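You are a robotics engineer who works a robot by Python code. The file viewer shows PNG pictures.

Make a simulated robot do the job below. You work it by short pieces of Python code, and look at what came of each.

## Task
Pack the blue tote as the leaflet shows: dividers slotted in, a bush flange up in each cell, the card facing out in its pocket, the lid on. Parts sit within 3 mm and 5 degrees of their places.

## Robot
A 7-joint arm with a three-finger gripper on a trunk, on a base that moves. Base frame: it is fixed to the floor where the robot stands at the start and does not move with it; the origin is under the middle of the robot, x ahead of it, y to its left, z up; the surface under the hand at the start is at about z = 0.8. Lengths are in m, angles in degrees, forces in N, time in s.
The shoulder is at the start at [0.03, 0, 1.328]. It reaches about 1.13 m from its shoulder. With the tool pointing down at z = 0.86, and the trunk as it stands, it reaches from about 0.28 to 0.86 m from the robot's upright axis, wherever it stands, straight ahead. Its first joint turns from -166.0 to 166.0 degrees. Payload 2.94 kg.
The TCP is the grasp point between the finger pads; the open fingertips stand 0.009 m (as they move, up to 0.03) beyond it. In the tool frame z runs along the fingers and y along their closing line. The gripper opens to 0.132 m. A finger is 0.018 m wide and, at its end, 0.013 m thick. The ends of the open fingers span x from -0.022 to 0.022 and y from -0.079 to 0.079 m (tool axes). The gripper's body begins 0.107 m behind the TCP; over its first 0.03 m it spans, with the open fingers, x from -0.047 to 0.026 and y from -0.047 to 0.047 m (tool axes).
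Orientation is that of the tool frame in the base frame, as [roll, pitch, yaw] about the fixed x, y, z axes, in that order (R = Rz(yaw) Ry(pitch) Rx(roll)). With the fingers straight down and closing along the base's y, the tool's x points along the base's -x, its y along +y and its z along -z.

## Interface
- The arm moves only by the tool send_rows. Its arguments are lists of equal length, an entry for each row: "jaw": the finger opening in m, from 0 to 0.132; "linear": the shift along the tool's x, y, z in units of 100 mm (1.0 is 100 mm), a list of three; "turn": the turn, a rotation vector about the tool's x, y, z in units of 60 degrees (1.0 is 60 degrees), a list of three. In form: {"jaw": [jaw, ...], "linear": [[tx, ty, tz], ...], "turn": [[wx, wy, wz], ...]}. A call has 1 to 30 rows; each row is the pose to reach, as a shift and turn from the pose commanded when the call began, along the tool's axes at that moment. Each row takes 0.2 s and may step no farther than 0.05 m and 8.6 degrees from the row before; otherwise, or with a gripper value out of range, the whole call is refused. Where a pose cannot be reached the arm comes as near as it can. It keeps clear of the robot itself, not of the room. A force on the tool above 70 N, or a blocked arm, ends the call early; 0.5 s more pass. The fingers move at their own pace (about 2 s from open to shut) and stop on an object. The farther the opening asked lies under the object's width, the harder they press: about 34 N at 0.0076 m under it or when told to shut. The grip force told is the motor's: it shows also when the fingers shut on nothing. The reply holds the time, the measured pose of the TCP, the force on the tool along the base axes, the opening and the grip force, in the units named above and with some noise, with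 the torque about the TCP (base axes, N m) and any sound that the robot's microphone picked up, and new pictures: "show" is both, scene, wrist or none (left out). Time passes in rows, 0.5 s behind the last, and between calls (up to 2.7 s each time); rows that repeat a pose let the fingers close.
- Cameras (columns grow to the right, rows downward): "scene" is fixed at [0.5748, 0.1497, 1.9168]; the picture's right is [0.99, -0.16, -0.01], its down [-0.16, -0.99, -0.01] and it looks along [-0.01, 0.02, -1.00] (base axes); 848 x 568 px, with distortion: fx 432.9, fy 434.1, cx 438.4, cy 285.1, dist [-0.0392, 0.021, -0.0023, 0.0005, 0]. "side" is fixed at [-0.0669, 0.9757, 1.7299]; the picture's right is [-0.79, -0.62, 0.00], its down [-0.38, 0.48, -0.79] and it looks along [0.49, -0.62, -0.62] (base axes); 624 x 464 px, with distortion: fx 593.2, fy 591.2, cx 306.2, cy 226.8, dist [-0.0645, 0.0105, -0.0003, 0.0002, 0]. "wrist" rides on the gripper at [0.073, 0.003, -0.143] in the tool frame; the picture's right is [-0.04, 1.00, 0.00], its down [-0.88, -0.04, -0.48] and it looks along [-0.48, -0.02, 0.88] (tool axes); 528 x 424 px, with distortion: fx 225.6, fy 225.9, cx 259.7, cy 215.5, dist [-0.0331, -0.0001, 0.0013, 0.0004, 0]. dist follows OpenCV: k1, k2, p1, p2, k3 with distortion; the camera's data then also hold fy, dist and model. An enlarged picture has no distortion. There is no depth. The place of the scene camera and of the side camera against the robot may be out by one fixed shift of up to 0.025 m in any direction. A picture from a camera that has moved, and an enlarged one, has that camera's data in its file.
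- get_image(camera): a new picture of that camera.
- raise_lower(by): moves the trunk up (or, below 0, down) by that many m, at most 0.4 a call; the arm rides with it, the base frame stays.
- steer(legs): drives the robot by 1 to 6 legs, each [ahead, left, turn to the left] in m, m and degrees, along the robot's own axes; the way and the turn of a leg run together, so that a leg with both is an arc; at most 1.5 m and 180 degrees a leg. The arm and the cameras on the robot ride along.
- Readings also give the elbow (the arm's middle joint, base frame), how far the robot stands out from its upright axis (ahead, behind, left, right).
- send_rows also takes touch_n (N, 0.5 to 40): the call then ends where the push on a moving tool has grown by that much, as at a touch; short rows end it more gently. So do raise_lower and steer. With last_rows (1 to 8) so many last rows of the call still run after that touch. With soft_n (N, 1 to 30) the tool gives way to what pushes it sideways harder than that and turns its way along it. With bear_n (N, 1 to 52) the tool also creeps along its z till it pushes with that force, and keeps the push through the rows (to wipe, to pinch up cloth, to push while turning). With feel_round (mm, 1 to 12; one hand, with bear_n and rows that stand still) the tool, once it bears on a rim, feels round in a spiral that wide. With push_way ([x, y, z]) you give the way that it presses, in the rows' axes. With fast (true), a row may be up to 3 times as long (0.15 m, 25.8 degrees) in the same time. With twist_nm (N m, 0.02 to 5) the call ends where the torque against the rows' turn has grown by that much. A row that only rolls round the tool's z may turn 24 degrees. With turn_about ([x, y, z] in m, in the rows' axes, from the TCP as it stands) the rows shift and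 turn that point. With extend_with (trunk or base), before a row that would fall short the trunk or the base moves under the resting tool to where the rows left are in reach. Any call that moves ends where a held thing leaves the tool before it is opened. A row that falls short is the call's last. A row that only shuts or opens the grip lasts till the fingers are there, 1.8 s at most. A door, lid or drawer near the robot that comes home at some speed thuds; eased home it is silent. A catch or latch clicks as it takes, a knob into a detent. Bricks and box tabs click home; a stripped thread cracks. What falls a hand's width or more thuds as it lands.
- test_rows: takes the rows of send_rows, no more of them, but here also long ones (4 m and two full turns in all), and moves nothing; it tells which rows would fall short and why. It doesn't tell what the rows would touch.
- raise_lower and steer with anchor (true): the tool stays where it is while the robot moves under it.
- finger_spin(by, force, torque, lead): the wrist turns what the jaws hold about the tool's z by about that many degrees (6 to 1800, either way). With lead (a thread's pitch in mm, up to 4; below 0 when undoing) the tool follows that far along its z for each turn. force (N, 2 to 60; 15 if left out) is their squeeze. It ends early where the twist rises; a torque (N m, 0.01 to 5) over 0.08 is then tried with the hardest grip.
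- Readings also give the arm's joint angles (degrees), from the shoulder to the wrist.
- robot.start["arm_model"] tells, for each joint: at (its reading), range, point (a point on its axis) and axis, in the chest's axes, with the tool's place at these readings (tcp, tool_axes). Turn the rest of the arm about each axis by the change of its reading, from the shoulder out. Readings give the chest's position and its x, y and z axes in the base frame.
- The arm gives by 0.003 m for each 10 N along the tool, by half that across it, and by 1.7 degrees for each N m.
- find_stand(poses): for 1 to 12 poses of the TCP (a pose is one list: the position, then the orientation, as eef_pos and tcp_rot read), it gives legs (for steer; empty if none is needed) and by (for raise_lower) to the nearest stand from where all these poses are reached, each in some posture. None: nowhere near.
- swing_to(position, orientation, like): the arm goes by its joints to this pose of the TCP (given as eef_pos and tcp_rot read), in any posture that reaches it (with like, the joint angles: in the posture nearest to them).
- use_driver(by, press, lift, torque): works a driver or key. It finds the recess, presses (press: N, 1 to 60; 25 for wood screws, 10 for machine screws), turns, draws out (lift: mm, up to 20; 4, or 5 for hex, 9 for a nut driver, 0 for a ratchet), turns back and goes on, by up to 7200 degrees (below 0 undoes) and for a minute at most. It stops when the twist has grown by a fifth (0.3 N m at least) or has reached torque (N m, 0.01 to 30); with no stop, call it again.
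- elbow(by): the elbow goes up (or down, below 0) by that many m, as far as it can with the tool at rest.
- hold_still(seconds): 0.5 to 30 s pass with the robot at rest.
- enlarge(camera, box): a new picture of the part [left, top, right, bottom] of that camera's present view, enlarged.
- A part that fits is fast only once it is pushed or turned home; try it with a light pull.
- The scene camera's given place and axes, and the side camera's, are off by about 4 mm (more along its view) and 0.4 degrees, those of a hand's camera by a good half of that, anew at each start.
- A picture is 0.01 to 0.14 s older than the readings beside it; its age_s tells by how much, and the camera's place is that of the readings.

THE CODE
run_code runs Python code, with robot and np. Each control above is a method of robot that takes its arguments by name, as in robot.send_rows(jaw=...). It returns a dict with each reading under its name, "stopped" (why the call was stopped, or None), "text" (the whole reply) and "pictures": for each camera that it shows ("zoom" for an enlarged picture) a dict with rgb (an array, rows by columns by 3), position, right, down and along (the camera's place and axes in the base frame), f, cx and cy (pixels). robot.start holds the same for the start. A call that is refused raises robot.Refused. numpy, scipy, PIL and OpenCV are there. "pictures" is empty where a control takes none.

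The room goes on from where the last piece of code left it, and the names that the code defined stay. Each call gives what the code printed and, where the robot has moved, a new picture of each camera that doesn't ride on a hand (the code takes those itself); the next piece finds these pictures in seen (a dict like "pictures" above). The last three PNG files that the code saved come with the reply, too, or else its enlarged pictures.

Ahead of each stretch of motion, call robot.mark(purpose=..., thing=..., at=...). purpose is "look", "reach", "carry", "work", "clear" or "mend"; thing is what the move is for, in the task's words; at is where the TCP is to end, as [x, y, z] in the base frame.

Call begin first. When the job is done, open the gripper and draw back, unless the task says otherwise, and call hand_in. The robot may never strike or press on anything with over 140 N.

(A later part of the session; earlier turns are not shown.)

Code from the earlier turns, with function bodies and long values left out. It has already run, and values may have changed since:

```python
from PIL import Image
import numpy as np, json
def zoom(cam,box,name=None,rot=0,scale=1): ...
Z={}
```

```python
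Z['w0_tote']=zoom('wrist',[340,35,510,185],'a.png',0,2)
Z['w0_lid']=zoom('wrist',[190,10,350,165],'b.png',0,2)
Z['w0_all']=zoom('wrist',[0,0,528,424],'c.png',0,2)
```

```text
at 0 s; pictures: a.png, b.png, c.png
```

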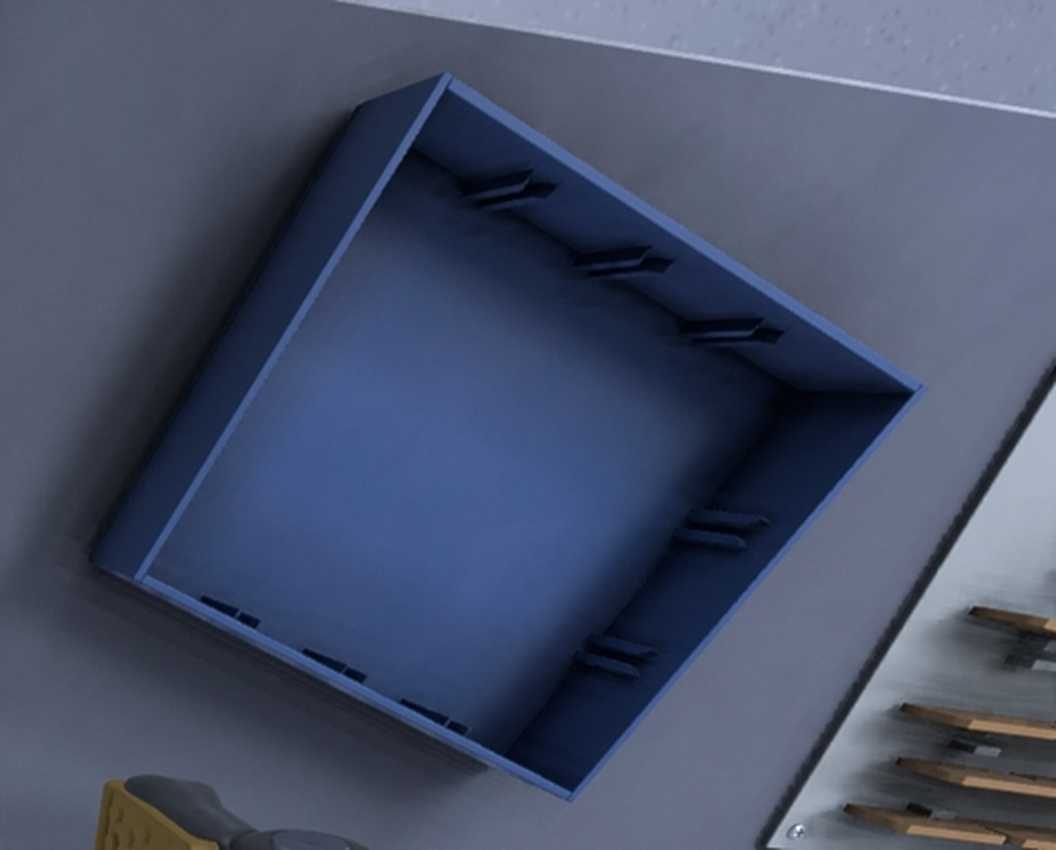

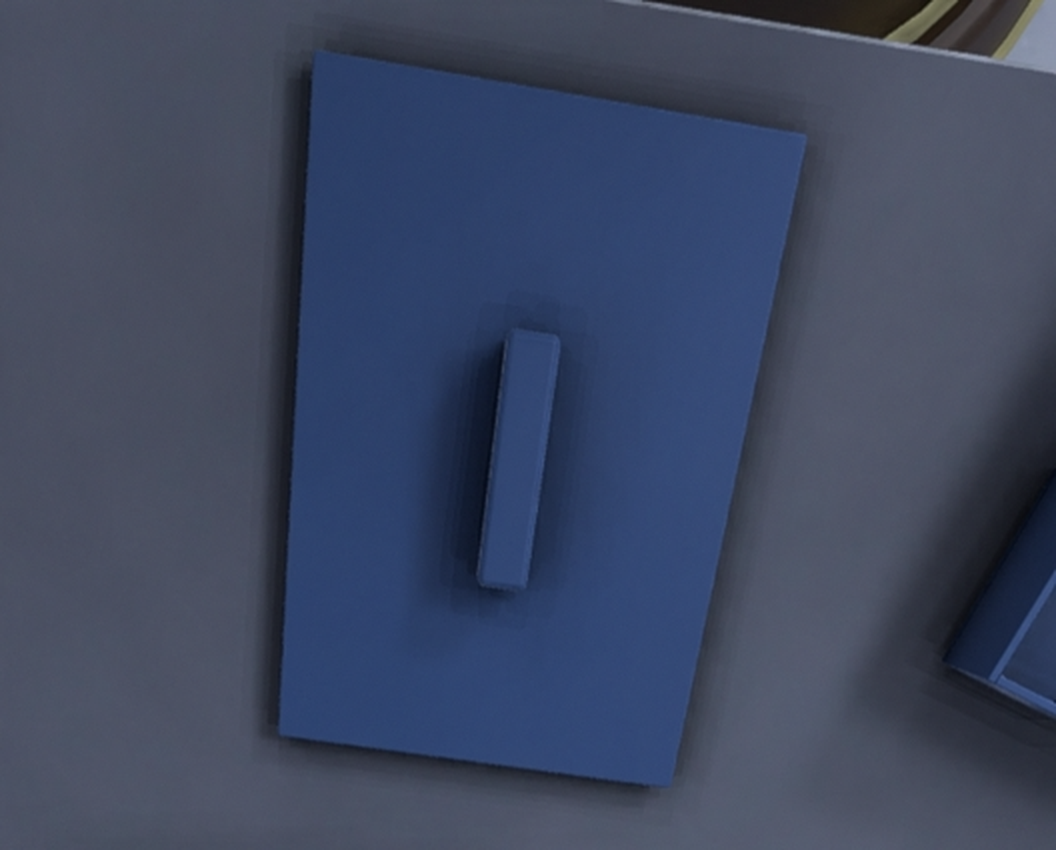

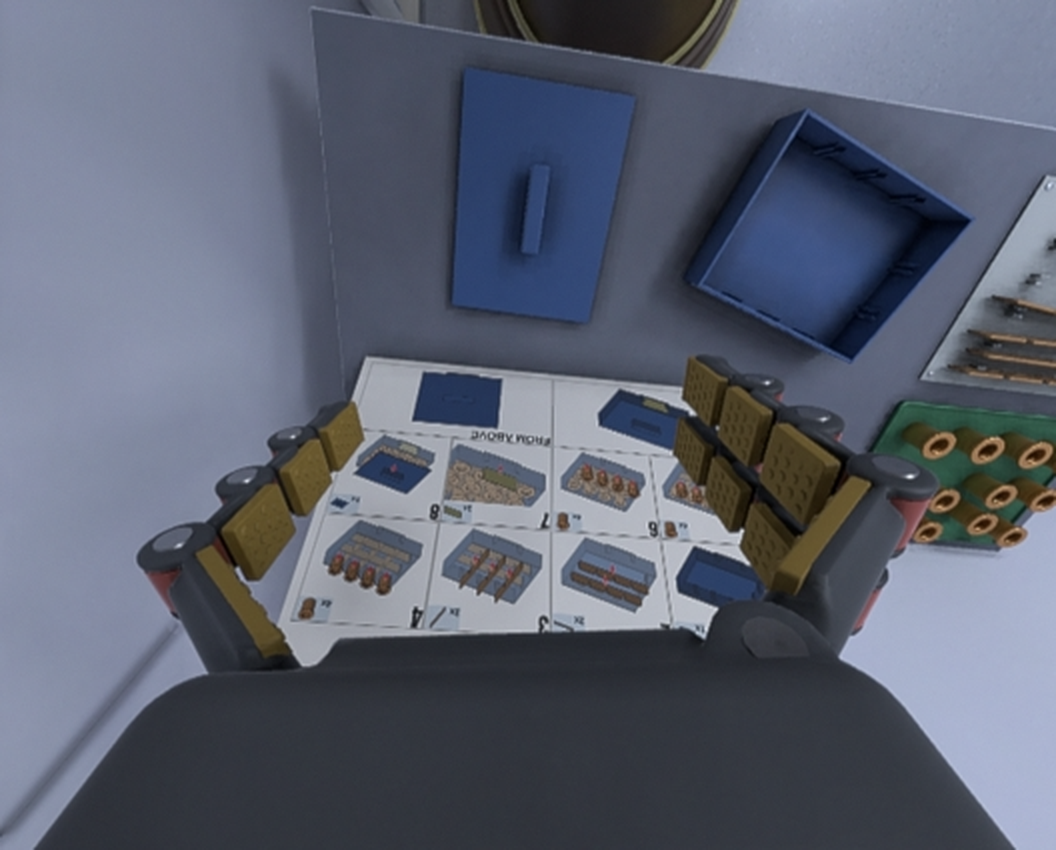

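```python
import cv2
from scipy.spatial.transform import Rotation as Rot
from scipy.optimize import least_squares
from scipy.ndimage import map_coordinates, gaussian_filter
np.set_printoptions(precision=4,suppress=True,linewidth=160)
def camR(c):
    M=np.array([c['right'],c['down'],c['along']],float).T
    U,_,Vt=np.linalg.svd(M); return U@Vt
def proj(c,P):
    q=(np.atleast_2d(P)-c['position'])@camR(c)
    return np.c_[c['cx']+c['f']*q[:,0]/q[:,2], c['cy']+c['f']*q[:,1]/q[:,2]]
def ray(c,uv):
    d=camR(c)@np.array([(uv[0]-c['cx'])/c['f'],(uv[1]-c['cy'])/c['f'],1]); return d/np.linalg.norm(d)
def h(u,v,s=2): return np.array([(u+.5)/s-.5,(v+.5)/s-.5])
def tri(obs):
    A=np.zeros((3,3));b=np.zeros(3)
    for c,uv in obs:
        d=ray(c,uv);M=np.eye(3)-np.outer(d,d);A+=M;b+=M@c['position']
    P=np.linalg.solve(A,b)
    return P,[np.linalg.norm(np.cross(P-c['position'],ray(c,uv)))*1000 for c,uv in obs]
def onz(c,uv,z):
    d=ray(c,uv);return c['position']+d*(z-c['position'][2])/d[2]
PTS={
'tFL':{'sc_tote':(637,80),'si_tote':(406,716),'w0_tote':(926,387)},
'tBL':{'sc_tote':(1213,257),'si_tote':(104,326),'w0_tote':(572,801)},
'tBR':{'sc_tote':(980,1021),'si_tote':(818,103),'w0_tote':(135,578)},
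'tFR':{'sc_tote':(403,840),'si_tote':(1155,463),'w0_tote':(444,72)},
'lFL':{'sc_lid':(285,138),'si_lid':(731,786),'w0_lid':(806,134)},
'lBL':{'sc_lid':(1333,156),'si_lid':(70,396),'w0_lid':(671,787)},
'lBR':{'sc_lid':(1322,958),'si_lid':(472,155),'w0_lid':(279,736)},
'lFR':{'sc_lid':(271,936),'si_lid':(1129,512),'w0_lid':(316,50)},
'sBL':{'sc_rack':(1241,131),'si_rack':(69,513)},
'sBR':{'sc_rack':(1238,1039),'si_rack':(768,95),'w0_tote':(796,831)},
'cardL':{'sc_rack':(454,391),'si_rack':(768,691)},
'cardR':{'sc_rack':(452,712),'si_rack':(1017,524)},
'b00':{'sc_bush':(580,210),'si_bush':(449,602)},
'b03':{'sc_bush':(560,895),'si_bush':(996,311)},
'b20':{'sc_bush':(1037,172),'si_bush':(189,399)},
'b23':{'sc_bush':(1062,819),'si_bush':(680,131)},
}
for k,o in PTS.items():
    P,e=tri([(Z[n],h(*uv)) for n,uv in o.items() if n[0]=='s'])
    s=f"{k} {P} {np.round(e,1)}"
    for n,uv in o.items():
        if n[0]=='w':
            s+=f"  wrist at same z {onz(Z[n],h(*uv),P[2])-P}"
    print(s)
```

```text
tFL [0.4487 0.2133 0.8622] [3. 3.]  wrist at same z [-0.0039 -0.0299  0.    ]
tBL [0.5764 0.1506 0.8621] [1.8 1.8]  wrist at same z [-0.0095 -0.027   0.    ]
tBR [ 0.4931 -0.0169  0.8639] [2. 2.]  wrist at same z [-0.0054 -0.0212  0.    ]
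tFR [0.3656 0.0465 0.8627] [2.6 2.6]  wrist at same z [-0.0001 -0.0243  0.    ]
lFL [ 0.3459 -0.0786  0.8304] [2.8 2.8]  wrist at same z [ 0.0011 -0.02    0.    ]
lBL [ 0.5303 -0.1118  0.83  ] [2.4 2.4]  wrist at same z [-0.006  -0.0174  0.    ]
lBR [ 0.505  -0.2509  0.8324] [2.4 2.4]  wrist at same z [-0.0042 -0.0124  0.    ]
lFR [ 0.3207 -0.2177  0.8316] [2.7 2.7]  wrist at same z [ 0.0031 -0.0144  0.    ]
sBL [0.6417 0.4753 0.8207] [2.1 2.1]
sBR [0.6074 0.2756 0.8223] [2.3 2.3]  wrist at same z [-0.0103 -0.0294  0.    ]
cardL [0.4625 0.4379 0.8548] [2.5 2.5]
cardR [0.4508 0.3695 0.855 ] [2.5 2.5]
b00 [0.7148 0.4533 0.8557] [2. 2.]
b03 [0.6818 0.2865 0.8574] [1.8 1.8]
b20 [0.8281 0.4439 0.8555] [1.5 1.5]
b23 [0.8071 0.2846 0.8568] [1.5 1.5]
at 0 s; pictures: none, as the robot has not moved
```

```python
rs=[robot.get_image(camera='wrist') for i in range(6)]
for r in rs:
    c=r['pictures']['wrist']; print(r.get('time'),r.get('eef_pos'),r.get('tcp_rot'),c['position'],c['right'],c['along'])
print(rs[0].keys()); print(rs[0]['text'])
def adj(c,d):
    o=dict(c); R=Rot.from_rotvec(d[3:6]).as_matrix()@camR(c)
    o['position']=c['position']+d[:3]; o['right'],o['down'],o['along']=R.T; return o
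names=list(PTS); P0=np.array([tri([(Z[n],h(*uv)) for n,uv in PTS[k].items() if n[0]=='s'])[0] for k in names])
def res(x):
    sh=x[:3]; d={'sc':x[3:9].copy(),'si':x[9:15].copy(),'w0':x[15:21].copy()}
    r=[sh/0.015]
    for k,(a,b) in {'sc':(.004,.007),'si':(.004,.007),'w0':(.002,.004)}.items(): r+= [d[k][:3]/a,d[k][3:]/b]
    d['sc'][:3]+=sh; d['si'][:3]+=sh
    P=x[21:].reshape(-1,3)
    for i,k in enumerate(names):
        for n,uv in PTS[k].items():
            r.append((proj(adj(Z[n],d[n[:2]]),P[i])[0]-h(*uv))/0.8)
    r.append([(P[4:8,2]-P[4:8,2].mean())/0.0003][0]); r.append([(P[0:4,2]-P[0:4,2].mean())/0.0003][0]); r.append([(P[12:16,2]-P[12:16,2].mean())/0.0003][0])
    return np.concatenate(r)
s=least_squares(res,np.r_[np.zeros(21),P0.ravel()],x_scale=0.001)
print(s.x[:21].reshape(-1,3)); print(np.std(s.fun))
for k,p in zip(names,s.x[21:].reshape(-1,3)): print(k,p)
BA0=s.x.copy()
```

```text
None None None [ 0.4274 -0.1948  1.2449] [0.0425 0.9991 0.0011] [ 0.4735 -0.0191 -0.8806]
None None None [ 0.4274 -0.1948  1.2449] [0.0425 0.9991 0.0011] [ 0.4735 -0.0191 -0.8806]
None None None [ 0.4274 -0.1948  1.2449] [0.0425 0.9991 0.0011] [ 0.4735 -0.0191 -0.8806]
None None None [ 0.4274 -0.1948  1.2449] [0.0425 0.9991 0.0011] [ 0.4735 -0.0191 -0.8806]
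None None None [ 0.4274 -0.1948  1.2449] [0.0425 0.9991 0.0011] [ 0.4735 -0.0191 -0.8806]
None None None [ 0.4274 -0.1948  1.2449] [0.0425 0.9991 0.0011] [ 0.4735 -0.0191 -0.8806]
dict_keys(['stopped', 'text', 'taken', 'pictures'])
taken
[[-0.0035 -0.0106 -0.0099]
 [-0.     -0.0012  0.0005]
 [-0.0002 -0.      0.0044]
 [-0.0002  0.0004 -0.0012]
 [ 0.0048 -0.0006  0.0003]
 [ 0.0001  0.0002  0.0002]
 [ 0.0014 -0.0001 -0.0014]]
0.38633206093383105
tFL [0.446  0.2027 0.844 ]
tBL [0.5746 0.14   0.8438]
tBR [ 0.4913 -0.0293  0.8439]
tFR [0.3628 0.0342 0.8437]
lFL [ 0.3433 -0.0925  0.8095]
lBL [ 0.5293 -0.1252  0.8094]
lBR [ 0.5045 -0.2666  0.8096]
lFR [ 0.3184 -0.2332  0.8096]
sBL [0.6389 0.4671 0.8048]
sBR [0.6054 0.2661 0.8046]
cardL [0.459  0.429  0.8386]
cardR [0.4475 0.3601 0.8383]
b00 [0.7123 0.4451 0.8399]
b03 [0.68   0.2772 0.8399]
b20 [0.826  0.436  0.8399]
b23 [0.8059 0.2757 0.8399]
at 0 s; pictures: none, as the robot has not moved
```

```python
import pickle
def zc(cam,u,v,k=6):
    W,H={'scene':(848,568),'side':(624,464),'wrist':(528,424)}[cam]
    w,hh=W/k/2,H/k/2
    u=min(max(u,w),W-w); v=min(max(v,hh),H-hh)
    return zoom(cam,[round(u-w),round(v-hh),round(u+w),round(v+hh)])
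def show(z,name,s=2,crop=None,gam=1,rot=0):
    a=z['rgb'] if isinstance(z,dict) else z
    if crop is not None: a=a[crop[1]:crop[3],crop[0]:crop[2]]
    if gam!=1: a=(255*(a/255.)**gam).astype(np.uint8)
    a=cv2.resize(a,None,fx=s,fy=s,interpolation=cv2.INTER_CUBIC)
    Image.fromarray(np.ascontiguousarray(np.rot90(a,rot))).save(name)
Z['sc_tote6']=zc('scene',408,319); Z['sc_rack6']=zc('scene',414,199); Z['sc_bushA']=zc('scene',502,172); Z['sc_bushB']=zc('scene',502,215); Z['sc_lid6']=zc('scene',408,424)
Z['si_tote6']=zc('side',360,258); Z['si_rackA']=zc('side',236,306); Z['si_rackB']=zc('side',268,340); Z['si_bushA']=zc('side',165,278); Z['si_bushB']=zc('side',210,260); Z['si_lid6']=zc('side',433,215)
show(Z['si_tote6'],'a.png',2.5,gam=0.6); show(Z['si_rackA'],'b.png',2.5); show(Z['si_rackB'],'c.png',2.5)
print({k:(round(v['f']),v['rgb'].shape) for k,v in Z.items()})
```

```text
{'sc_tote': (2246, (572, 848, 3)), 'sc_rack': (2472, (572, 848, 3)), 'sc_bush': (2148, (572, 848, 3)), 'si_tote': (3002, (458, 624, 3)), 'si_rack': (2683, (458, 624, 3)), 'si_bush': (2440, (458, 624, 3)), 'si_lid': (3329, (458, 624, 3)), 'sc_lid': (3042, (572, 848, 3)), 'si_grip': (2301, (458, 624, 3)), 'w0_tote': (582, (425, 528, 3)), 'w0_lid': (588, (425, 528, 3)), 'w0_all': (204, (425, 528, 3)), 'sc_tote6': (2575, (572, 848, 3)), 'sc_rack6': (2576, (572, 848, 3)), 'sc_bushA': (2570, (572, 848, 3)), 'sc_bushB': (2575, (572, 848, 3)), 'sc_lid6': (2559, (572, 848, 3)), 'si_tote6': (3463, (458, 624, 3)), 'si_rackA': (3444, (458, 624, 3)), 'si_rackB': (3436, (458, 624, 3)), 'si_bushA': (3444, (458, 624, 3)), 'si_bushB': (3459, (458, 624, 3)), 'si_lid6': (3455, (458, 624, 3))}
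at 0 s; pictures: a.png, b.png, c.png
```

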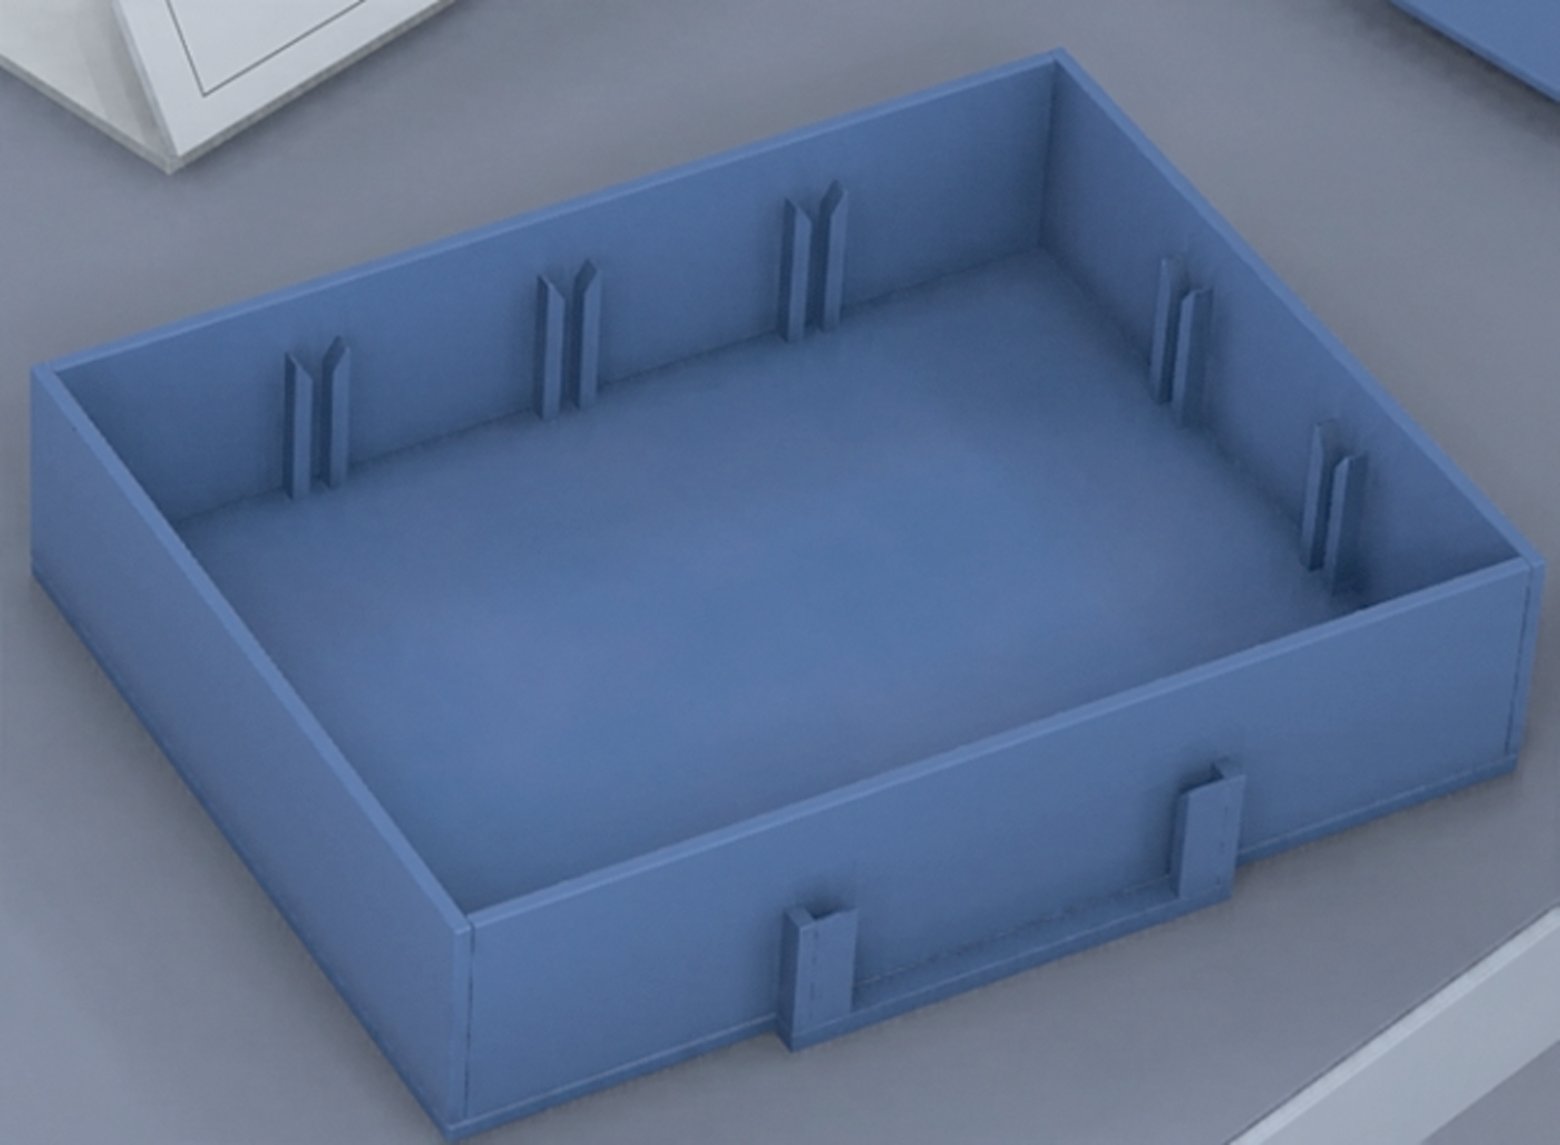

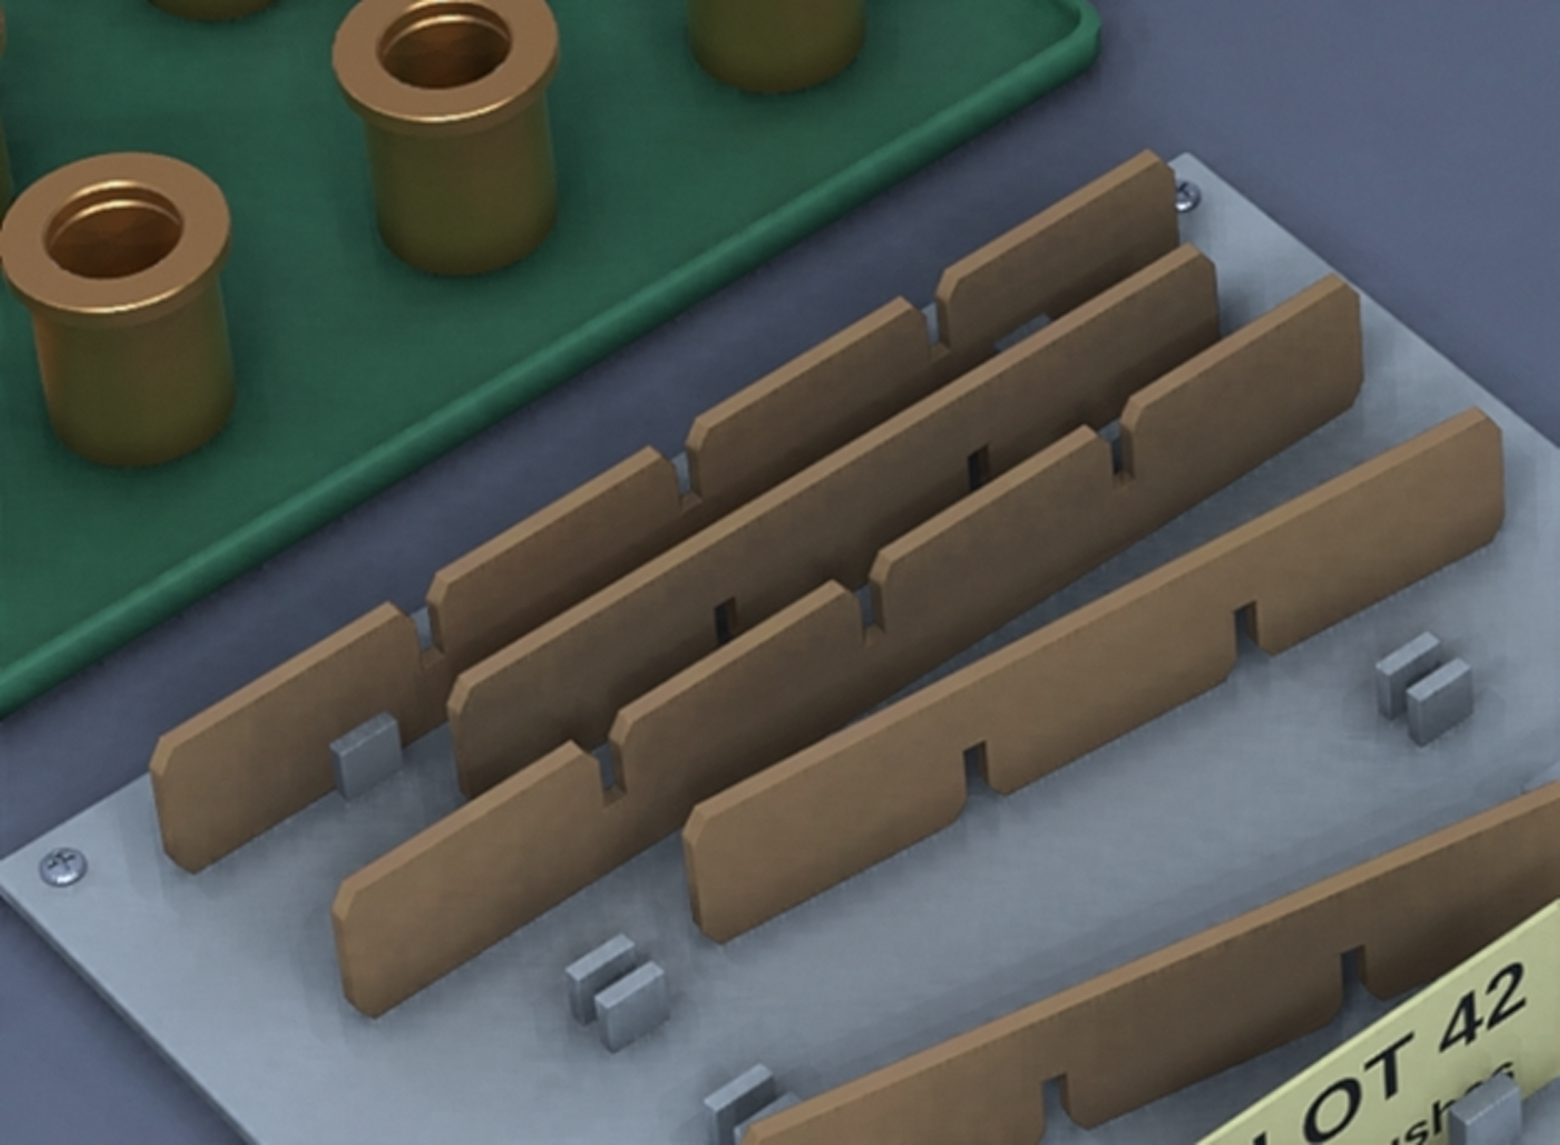

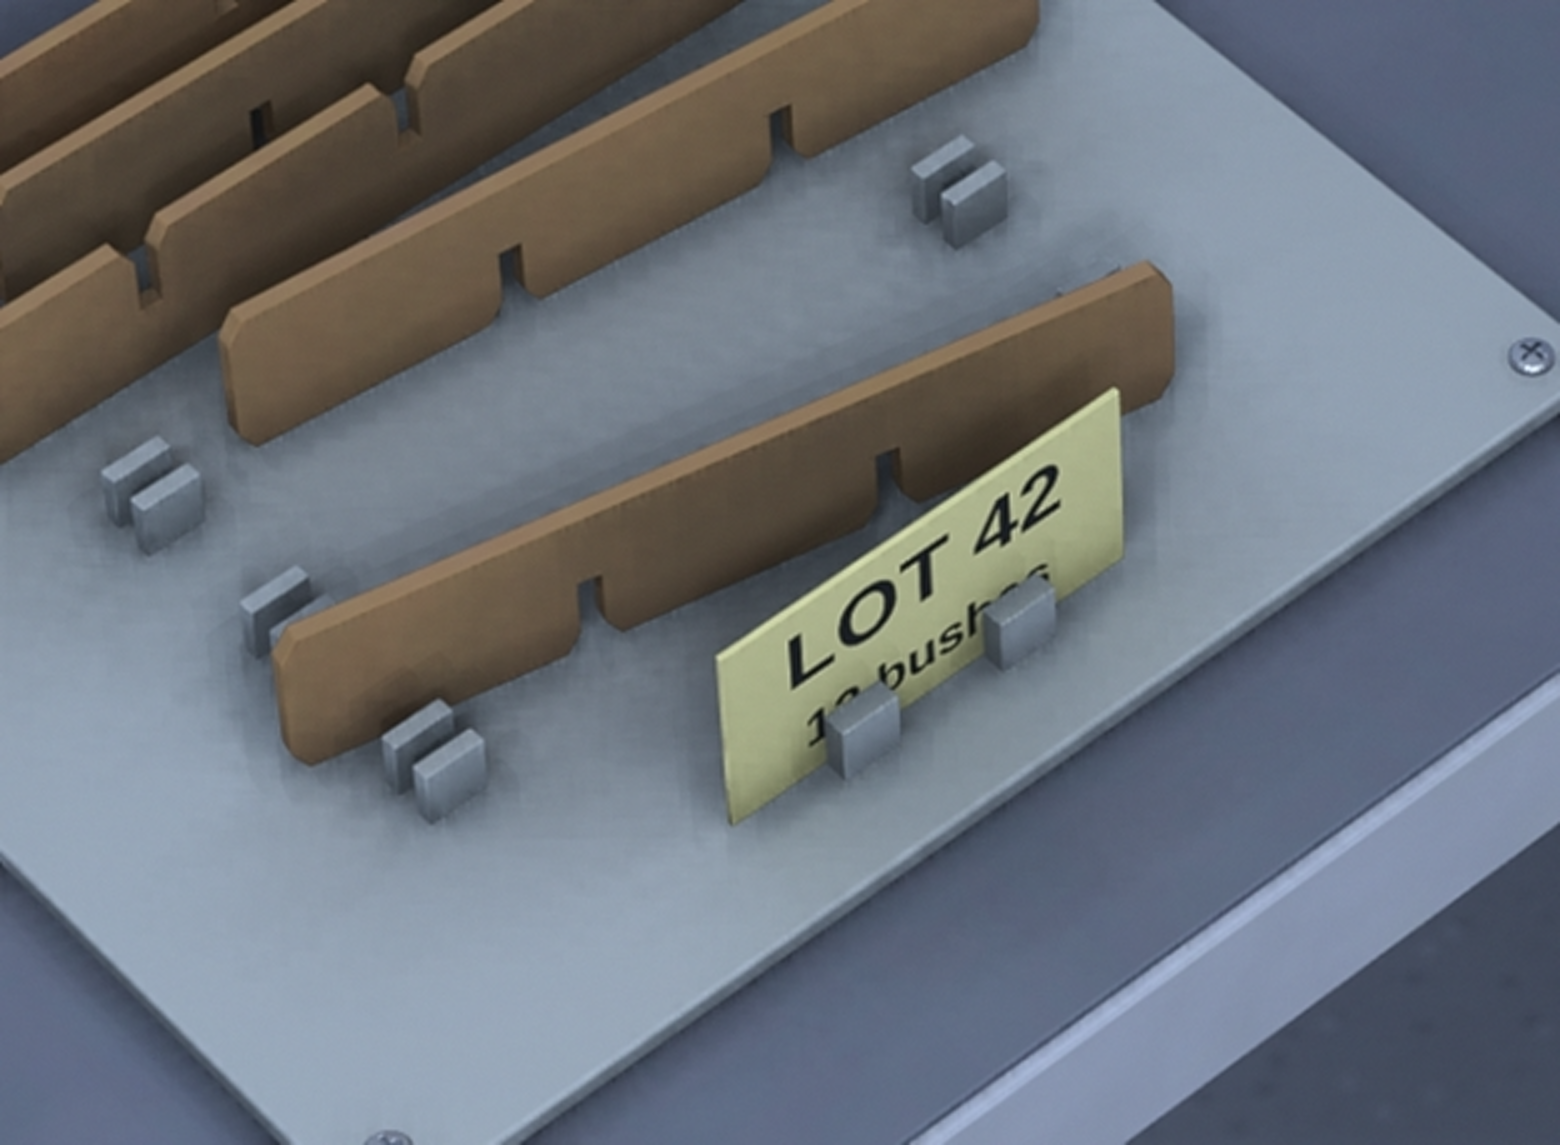

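```python
D={'sc':BA0[3:9].copy(),'si':BA0[9:15].copy(),'w0':BA0[15:21].copy()}
D['sc'][:3]+=BA0[:3]; D['si'][:3]+=BA0[:3]
def C(n): return adj(Z[n],D[n[:2]])
PB=dict(zip(names,BA0[21:].reshape(-1,3)))
def onplane(c,uv,p,n):
    d=ray(c,uv); return c['position']+d*np.dot(p-c['position'],n)/np.dot(d,n)
tc=np.mean([PB[k] for k in('tFL','tBL','tBR','tFR')],0)
eu=(PB['tBL']-PB['tFL']+PB['tBR']-PB['tFR'])/2; ev=(PB['tFL']-PB['tFR']+PB['tBL']-PB['tBR'])/2
print(tc,np.linalg.norm(eu),np.linalg.norm(ev),np.degrees(np.arctan2(eu[1],eu[0])),np.degrees(np.arctan2(ev[1],ev[0])))
ty=np.arctan2(eu[1],eu[0]); RT=Rot.from_euler('z',ty).as_matrix()
def tl(P): return (P-tc)@RT*1000
c=C('si_tote6')
H=lambda u,v:h(u,v,2.5)
def tp(uv,ax,val): 
    p=np.zeros(3);p[ax]=val/1000; return tl(onplane(c,H(*uv),tc+RT@p,RT[:,ax]))
print('bottom FL',tp((452,1141),0,-71.5),'floor BR',tp((1041,247),0,68.5))
for uv in [(293,355),(312,378),(311,494),(294,498),(331,487),(349,483),(348,347),(330,370),(547,277),(560,415),(582,407),(793,203),(804,338),(826,329)]:
    print('rib',uv,tp(uv,0,68.5-4))
for uv in [(798,925),(795,1050),(857,908),(852,1012),(1184,795),(1178,897),(1245,773),(1232,898)]:
    print('pocket',uv,tp(uv,0,-71.5-5))
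for uv in [(785,910),(778,1035),(1232,760)]:
    print('pocket wall',uv,tp(uv,0,-71.5))
# dividers: top-line from scene, heights from side
cs=C('sc_rack'); ca=C('si_rackA'); cb=C('si_rackB')
for nm,a,b,cc in [('L2 far top',(1189,151),(163,733),ca),('L2 near',(1185,966),(1152,152),ca),('L1 far',(1009,166),(345,878),ca),('L1 near',(1006,980),(1337,277),ca),('S3',(1103,321),(462,673),ca),('S3',(1094,928),(1192,245),ca),('S2',(910,366),(697,805),ca),('S2',(845,967),(1481,410),ca),('S1',(680,235),(291,622),cb),('S1',(546,824),(1151,263),cb),('card',(454,391),(718,656),cb),('card',(452,712),(1117,390),cb)]:
    print(nm,*tri([(cs,h(*a)),(cc,H(*b))]))
p1=tri([(cs,h(910,366)),(ca,H(697,805))])[0];p2=tri([(cs,h(845,967)),(ca,H(1481,410))])[0]
e=(p2-p1)/np.linalg.norm(p2-p1); n=np.cross(e,[0,0,1]); 
if n[0]>0:n=-n
for uv in [(702,812),(692,842),(702,926),(722,944),(948,823),(965,795),(964,755),(986,743),(988,783),(1005,797),(1234,614),(1256,601),(1487,415),(1502,430),(1504,510),(1492,540)]:
    P=onplane(ca,H(*uv),p1+n*.0015,n); print(uv,round((P-p1)@e*1000,1),round((P[2]-p1[2])*1000,1))
p1=tri([(cs,h(454,391)),(cb,H(718,656))])[0];p2=tri([(cs,h(452,712)),(cb,H(1117,390))])[0]
e=(p2-p1)/np.linalg.norm(p2-p1); n=np.cross(e,[0,0,1])
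for uv in [(733,825),(1123,555)]:
    P=onplane(cb,H(*uv),p1,n); print('card',uv,round((P-p1)@e*1000,1),round((P[2]-p1[2])*1000,1))
cbs=C('sc_bush')
for a,b in [((492,895),(629,895)),((520,895),(601,895))]: print('bush dia',np.linalg.norm(onz(cbs,h(*a),.84)-onz(cbs,h(*b),.84)))
print('body',np.linalg.norm(onz(ca,H(378,210),.804)-onz(ca,H(556,210),.804)), 'flange',np.linalg.norm(onz(ca,H(333,52),.84)-onz(ca,H(558,40),.84)))
```

```text
[0.4687 0.0869 0.8438] 0.14319324299659578 0.18829185426478304 -26.157898523667058 63.76543218284941
bottom FL [-71.5     94.2981 -42.6051] floor BR [ 68.5    -91.8179 -39.3543]
rib (293, 355) [64.5    51.6712 -7.7005]
rib (312, 378) [ 64.5     48.1351 -13.7683]
rib (311, 494) [ 64.5     47.7826 -38.3332]
rib (294, 498) [ 64.5     50.8769 -38.022 ]
rib (331, 487) [ 64.5     44.1466 -38.2069]
rib (349, 483) [ 64.5     40.8569 -38.5877]
rib (348, 347) [64.5    41.7538 -9.6444]
rib (330, 370) [ 64.5     44.9075 -13.2806]
rib (547, 277) [64.5     5.6737 -8.0846]
rib (560, 415) [ 64.5      2.0096 -38.5138]
rib (582, 407) [ 64.5     -2.074  -38.3083]
rib (793, 203) [ 64.5    -39.9118  -8.7947]
rib (804, 338) [ 64.5    -43.8512 -38.7857]
rib (826, 329) [ 64.5    -48.0071 -38.3584]
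pocket (798, 925) [-76.5     39.5269 -16.8499]
pocket (795, 1050) [-76.5     38.4097 -43.1972]
pocket (857, 908) [-76.5     29.3568 -17.5808]
pocket (852, 1012) [-76.5     28.7649 -39.3394]
pocket (1184, 795) [-76.5    -27.7591 -17.6916]
pocket (1178, 897) [-76.5    -28.7447 -39.268 ]
pocket (1245, 773) [-76.5    -38.5841 -17.5154]
pocket (1232, 898) [-76.5    -38.8747 -43.652 ]
pocket wall (785, 910) [-71.5     38.798  -18.3501]
pocket wall (778, 1035) [-71.5     38.4223 -44.4366]
pocket wall (1232, 760) [-71.5    -39.586  -19.3618]
L2 far top [0.6252 0.4564 0.8322] [np.float64(0.03228109690136122), np.float64(0.03228109690123837)]
L2 near [0.5961 0.2811 0.8302] [np.float64(0.37245871211238374), np.float64(0.3724587121123147)]
L1 far [0.5858 0.4596 0.832 ] [np.float64(0.06673716997983994), np.float64(0.06673716997985314)]
L1 near [0.5569 0.2843 0.8299] [np.float64(0.19849154276911585), np.float64(0.1984915427691098)]
S3 [0.6006 0.4226 0.8322] [np.float64(0.16656654116038325), np.float64(0.16656654116036365)]
S3 [0.5779 0.2925 0.8303] [np.float64(0.44896490428924934), np.float64(0.4489649042893345)]
S2 [0.5575 0.4199 0.8316] [np.float64(0.1023735745411252), np.float64(0.10237357454113227)]
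S2 [0.5225 0.2927 0.8299] [np.float64(0.03504394320049291), np.float64(0.03504394320030024)]
S1 [0.5121 0.4562 0.832 ] [np.float64(0.4529469444028247), np.float64(0.45294694440257033)]
S1 [0.463  0.3341 0.8306] [np.float64(0.02833614577089781), np.float64(0.028336145770715374)]
card [0.459  0.4291 0.8384] [np.float64(0.10725706136145927), np.float64(0.10725706136154786)]
card [0.4474 0.3602 0.8379] [np.float64(0.09589373262214097), np.float64(0.09589373262219707)]
(702, 812) 0.0 -0.1
(692, 842) -2.0 -4.9
(702, 926) -1.8 -22.0
(722, 944) 1.0 -27.5
(948, 823) 38.3 -27.0
(965, 795) 41.4 -23.2
(964, 755) 41.7 -15.3
(986, 743) 45.4 -15.2
(988, 783) 45.2 -23.2
(1005, 797) 47.8 -27.8
(1234, 614) 87.5 -15.1
(1256, 601) 91.3 -14.8
(1487, 415) 132.1 -1.6
(1502, 430) 134.6 -6.1
(1504, 510) 134.7 -22.5
(1492, 540) 132.5 -27.4
card (733, 825) 0.6 -34.6
card (1123, 555) 70.2 -34.3
bush dia 0.03403727701246208
bush dia 0.020124228949479527
body 0.027415204030666405 flange 0.033793046684018516
at 0 s; pictures: none, as the robot has not moved
```

```python
def Rdown(th,tx=0,ty=0):
    t=np.radians(th); R=np.array([[np.cos(t),np.sin(t),0],[np.sin(t),-np.cos(t),0],[0,0,-1.]]).T
    return R@Rot.from_euler('xy',[tx,ty],degrees=True).as_matrix()
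def rpy(R): return list(Rot.from_matrix(R).as_euler('xyz',degrees=True))
def Rrpy(a): return Rot.from_euler('xyz',a,degrees=True).as_matrix()
poses=[[0.826,0.436,0.865]+rpy(Rdown(170)),[0.826,0.436,0.93]+rpy(Rdown(170)),[0.806,0.276,0.865]+rpy(Rdown(130)),[0.424,-0.18,0.84]+rpy(Rdown(-10)),[0.40,0.12,0.87]+rpy(Rdown(64)),[0.453,0.395,0.86]+rpy(Rdown(80)),[0.61,0.37,0.85]+rpy(Rdown(80))]
r=robot.find_stand(poses=[[float(x) for x in p] for p in poses]); print(r['text'])
Z['sc_wall']=zoom('scene',[470,20,580,150],'a.png',0,1)
Z['si_wall']=zoom('side',[60,230,200,464],'b.png',0,2)
Z['si_corner']=zoom('side',[380,0,520,230],'c.png',0,2)
```

```text
legs: [[0.15, 0.225, 0.0]]
by: 0.0
at 0 s; pictures: scene, side, a.png, b.png, c.png
```

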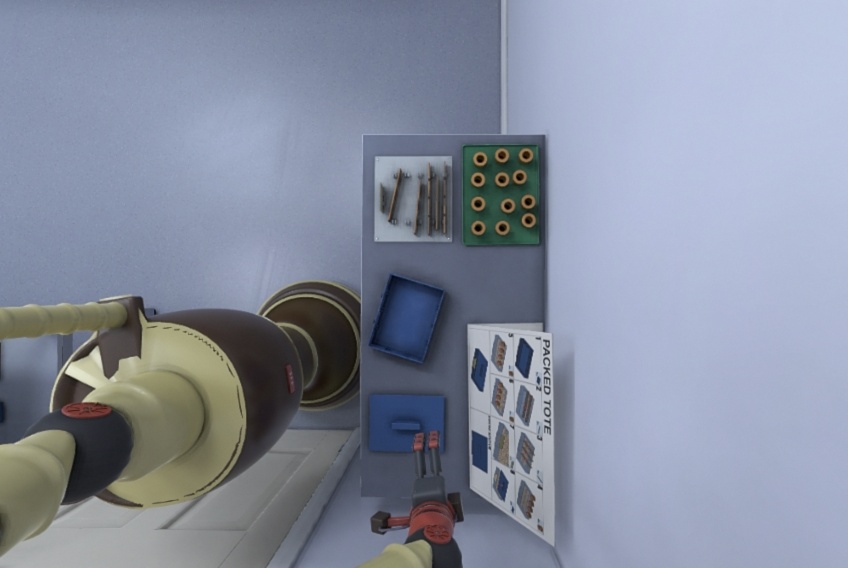

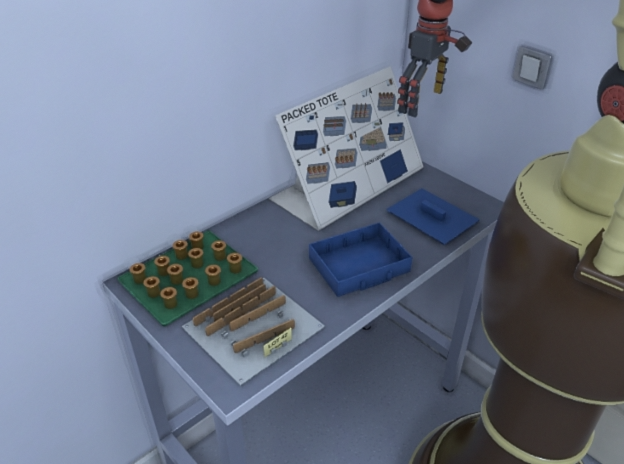

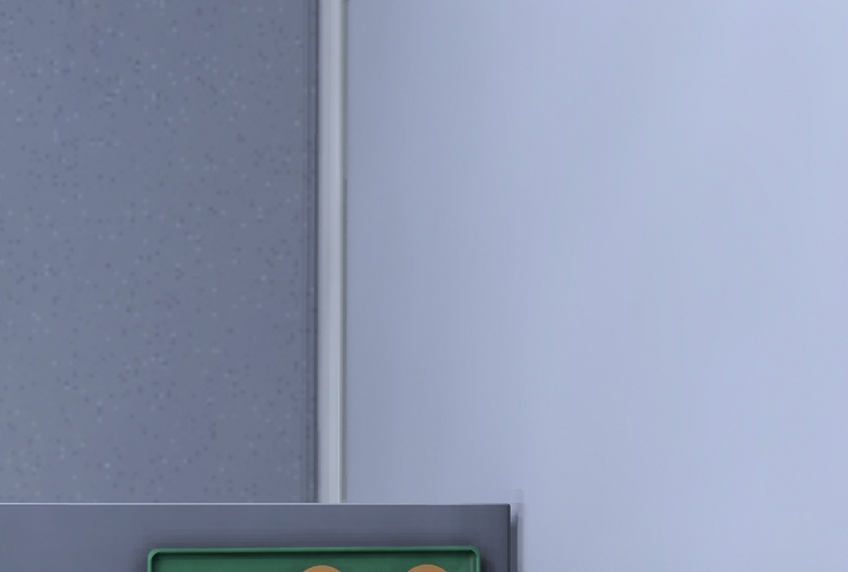

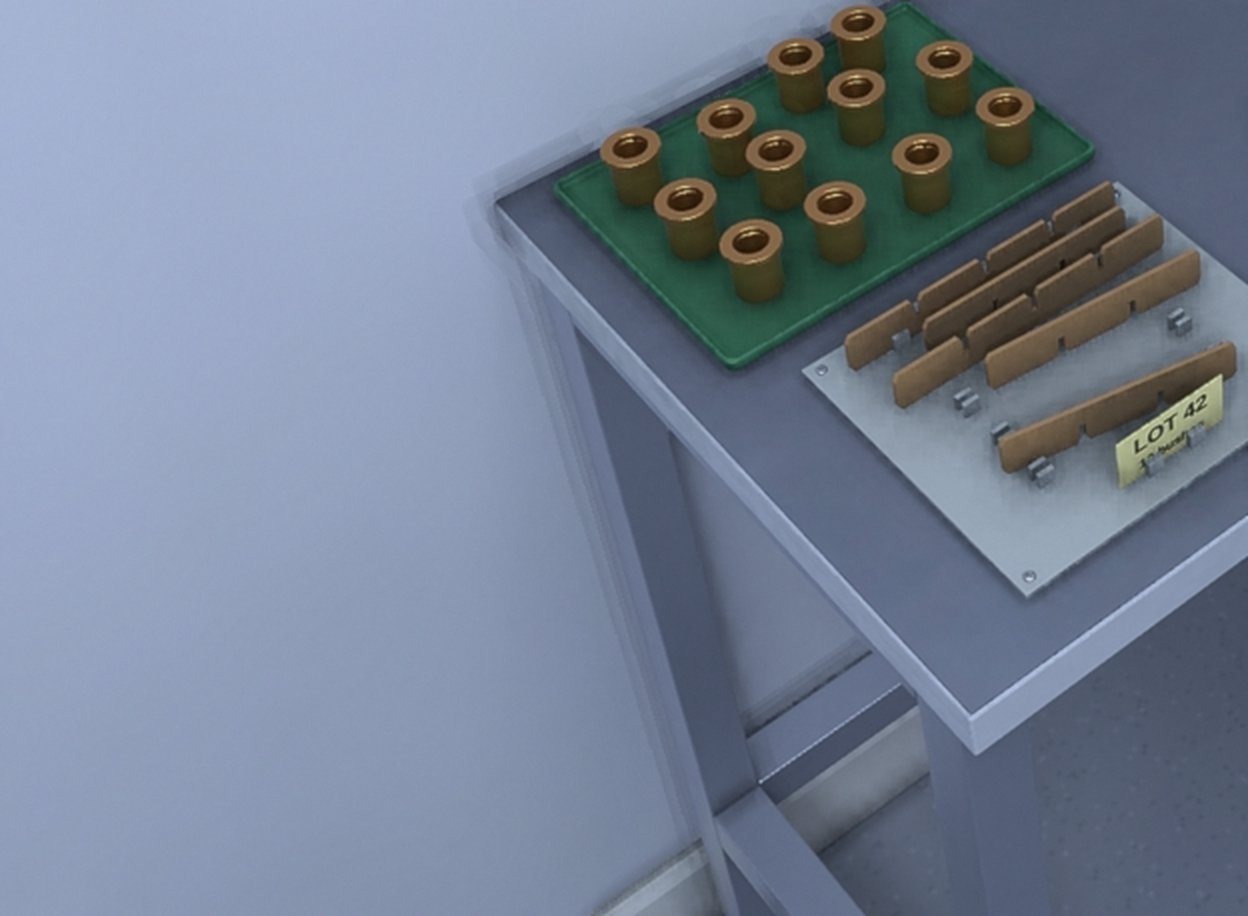

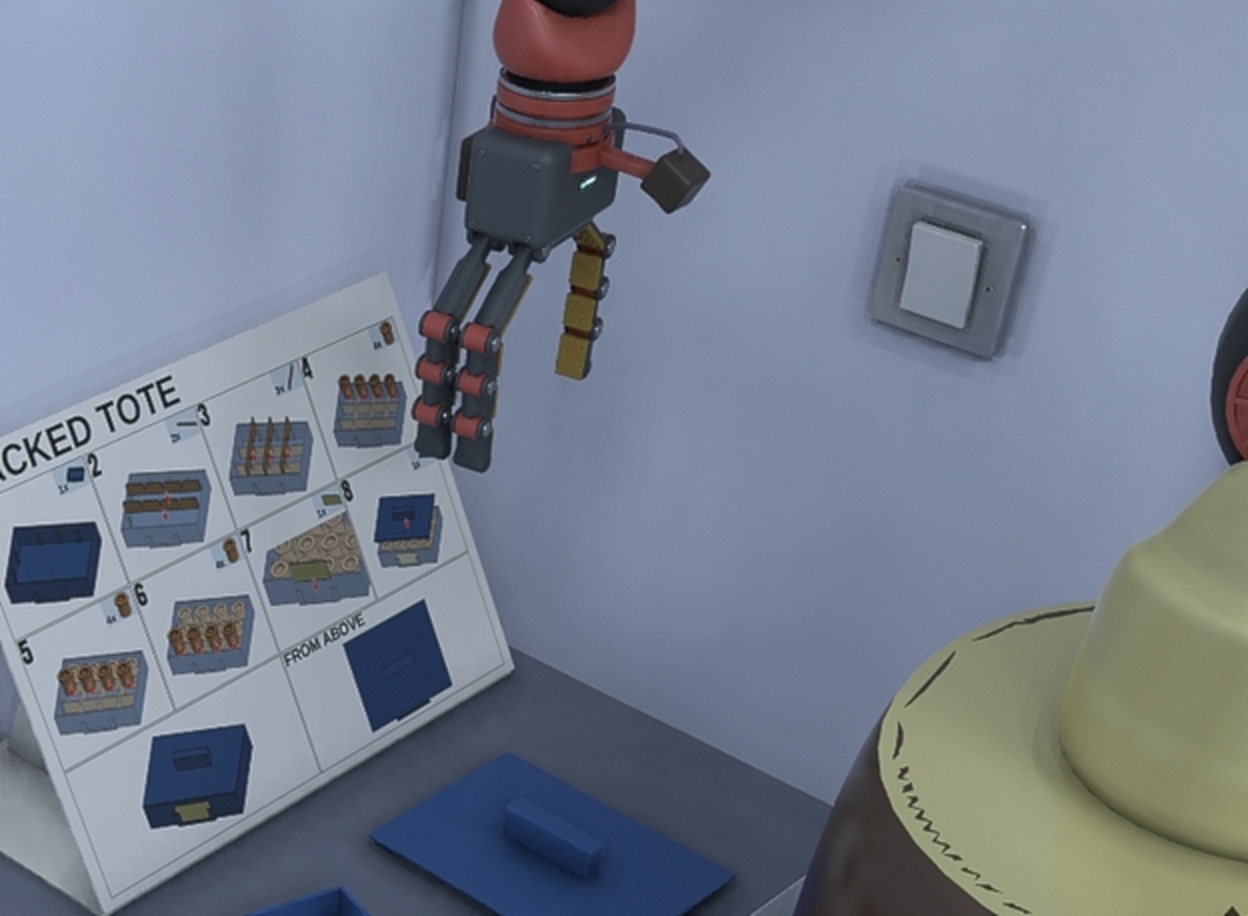

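```python
def lineplane(c,a,b):
    n=np.cross(ray(c,a),ray(c,b)); n/=np.linalg.norm(n); return n,n@c['position']
n1,d1=lineplane(C('sc_wall'),(346,5),(345,495)); n2,d2=lineplane(C('si_wall'),h(592,914),h(700,838))
print('wall pt',np.linalg.solve(np.array([n1,n2,[0,1,0]]),[d1,d2,0.5]), np.cross(n1,n2)/np.linalg.norm(np.cross(n1,n2)))
print('table BL',tri([(C('sc_wall'),(510,505)),(C('si_wall'),h(496,203))]))
LOG=[]
class S: pass
st=S(); st.r=robot.start; st.jaw=0.132
def upd(r,quiet=False):
    st.r=r; st.p=np.array(r['eef_pos'],float); st.R=Rrpy(r['tcp_rot']); LOG.append({k:v for k,v in r.items() if k!='pictures'})
    if not quiet:
        extra=[l for l in r['text'].split('\n') if l.split(':')[0] not in ('time','eef_pos','tcp_rot','force','wrist_torque','grip_width','grip_force','joint angles','elbow','trunk travel left (down, up)','robot x, y, heading','stands out','chest position','chest axes')]
        print('t',r['time'],'p',r['eef_pos'],'ang',np.round(angs(st.R),2),'F',r['force'],'T',r['wrist_torque'],'w',r['grip_width'],'gf',r['grip_force'],'stop',r['stopped'],extra)
def angs(R,near=120):
    th=np.degrees(np.arctan2(R[1,0],R[0,0])); th=(th-near+180)%360-180+near
    e=Rot.from_matrix(Rdown(th).T@R).as_euler('xyz',degrees=True)
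    return np.array([th-e[2],e[0],e[1]])
upd(robot.start)
robot.mark(purpose='reach',thing='long divider',at=[0.549,0.022,1.10])
r=robot.steer(legs=[[0.05,0.22,0.0]]); upd(r); print(r['text'])
```

```text
wall pt [0.8987 0.5    0.1052] [-0.1635 -0.9865 -0.0038]
table BL (array([0.8932, 0.4913, 0.7974]), [np.float64(0.3490718159543661), np.float64(0.34907181595436126)])
t 0.0 p [0.4987, -0.198, 1.1005] ang [180.    0.    0.1] F [-0.1, 0.1, 0.3] T [0.0, -0.01, -0.03] w 0.132 gf 0.0 stop None []
t 2.2 p [0.5498, 0.022, 1.1001] ang [179.9   0.1   0.2] F [0.5, 0.6, 0.5] T [-0.03, -0.01, 0.0] w 0.132 gf 0.0 stop None []
time: 2.2
eef_pos: [0.5498, 0.022, 1.1001]
tcp_rot: [-179.9, -0.2, 179.9]
force: [0.5, 0.6, 0.5]
wrist_torque: [-0.03, -0.01, 0.0]
grip_width: 0.132
grip_force: 0.0
joint angles: [22.9, 11.2, 32.4, 100.2, 0.1, 36.1, -23.0]
elbow: [0.2884, 0.1323, 1.6825]
trunk travel left (down, up): [-0.391, 0.149]
robot x, y, heading: [0.0479, 0.2211, -0.4]
stands out: [0.565, 0.287, 0.273, 0.285]
chest position: [0.0552, 0.2209, 1.3267]
chest axes: [[1.0, -0.0036, -0.0043], [0.0036, 1.0, -0.0002], [0.0043, 0.0002, 1.0]]
at 2 s; pictures: scene, side
```

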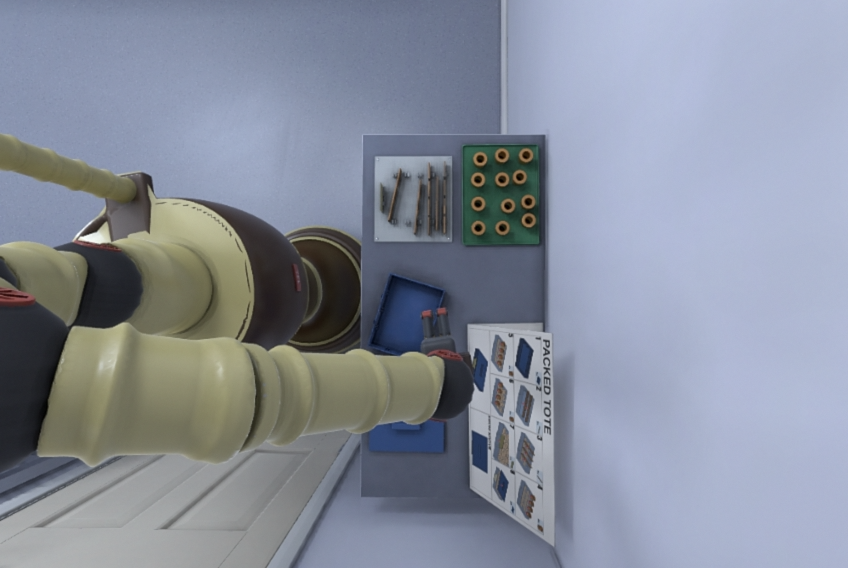

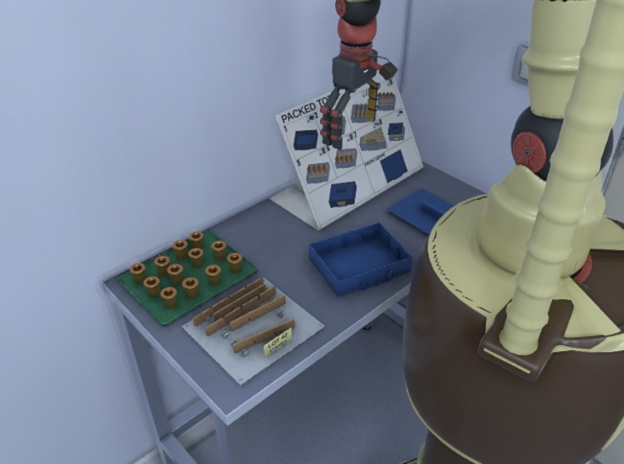

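```python
SH={}   # wrist shots: id -> dict(cam, pose)
def shot(sid,pts=(),k=3,full=True):
    c=robot.get_image(camera='wrist')['pictures']['wrist']
    SH[sid]=dict(cam=c,p=st.p.copy(),R=st.R.copy(),w=st.r['grip_width'])
    if full: Z[f'{sid}_all']=zoom('wrist',[0,0,528,424])
    for i,P in enumerate(pts):
        q=(np.array(P)-c['position'])@camR(c); x,y=q[:2]/q[2]; r2=x*x+y*y; f=1+c['dist'][0]*r2
        Z[f'{sid}_{i}']=zc('wrist',c['cx']+c['f']*x*f,c['cy']+c['f']*y*f,k[i] if np.ndim(k) else k)
    return c
c=shot('w1',[tc,[0.55,0.37,0.81],[0.424,-0.18,0.81],[0.75,0.36,0.83]],k=[2.7,3.5,3.5,4])
show(Z['w1_all'],'a.png',2); show(Z['w1_0'],'b.png',2,gam=.7); show(Z['w1_1'],'c.png',2)
for sid,cc in(('w0',robot.start['pictures']['wrist']),('w1',c)):
    rr=robot.start if sid=='w0' else st.r
    R=Rrpy(rr['tcp_rot']); print((cc['position']-rr['eef_pos'])@R, (R.T@camR(cc)).T.ravel())
```

```text
[ 0.0716  0.0032 -0.1443] [-0.0425  0.9991 -0.0012 -0.879  -0.0379 -0.4754 -0.475  -0.0191  0.8798]
[ 0.072   0.0032 -0.1442] [-0.0441  0.999  -0.001  -0.8782 -0.0392 -0.4767 -0.4762 -0.0202  0.8791]
at 2 s; pictures: a.png, b.png, c.png
```

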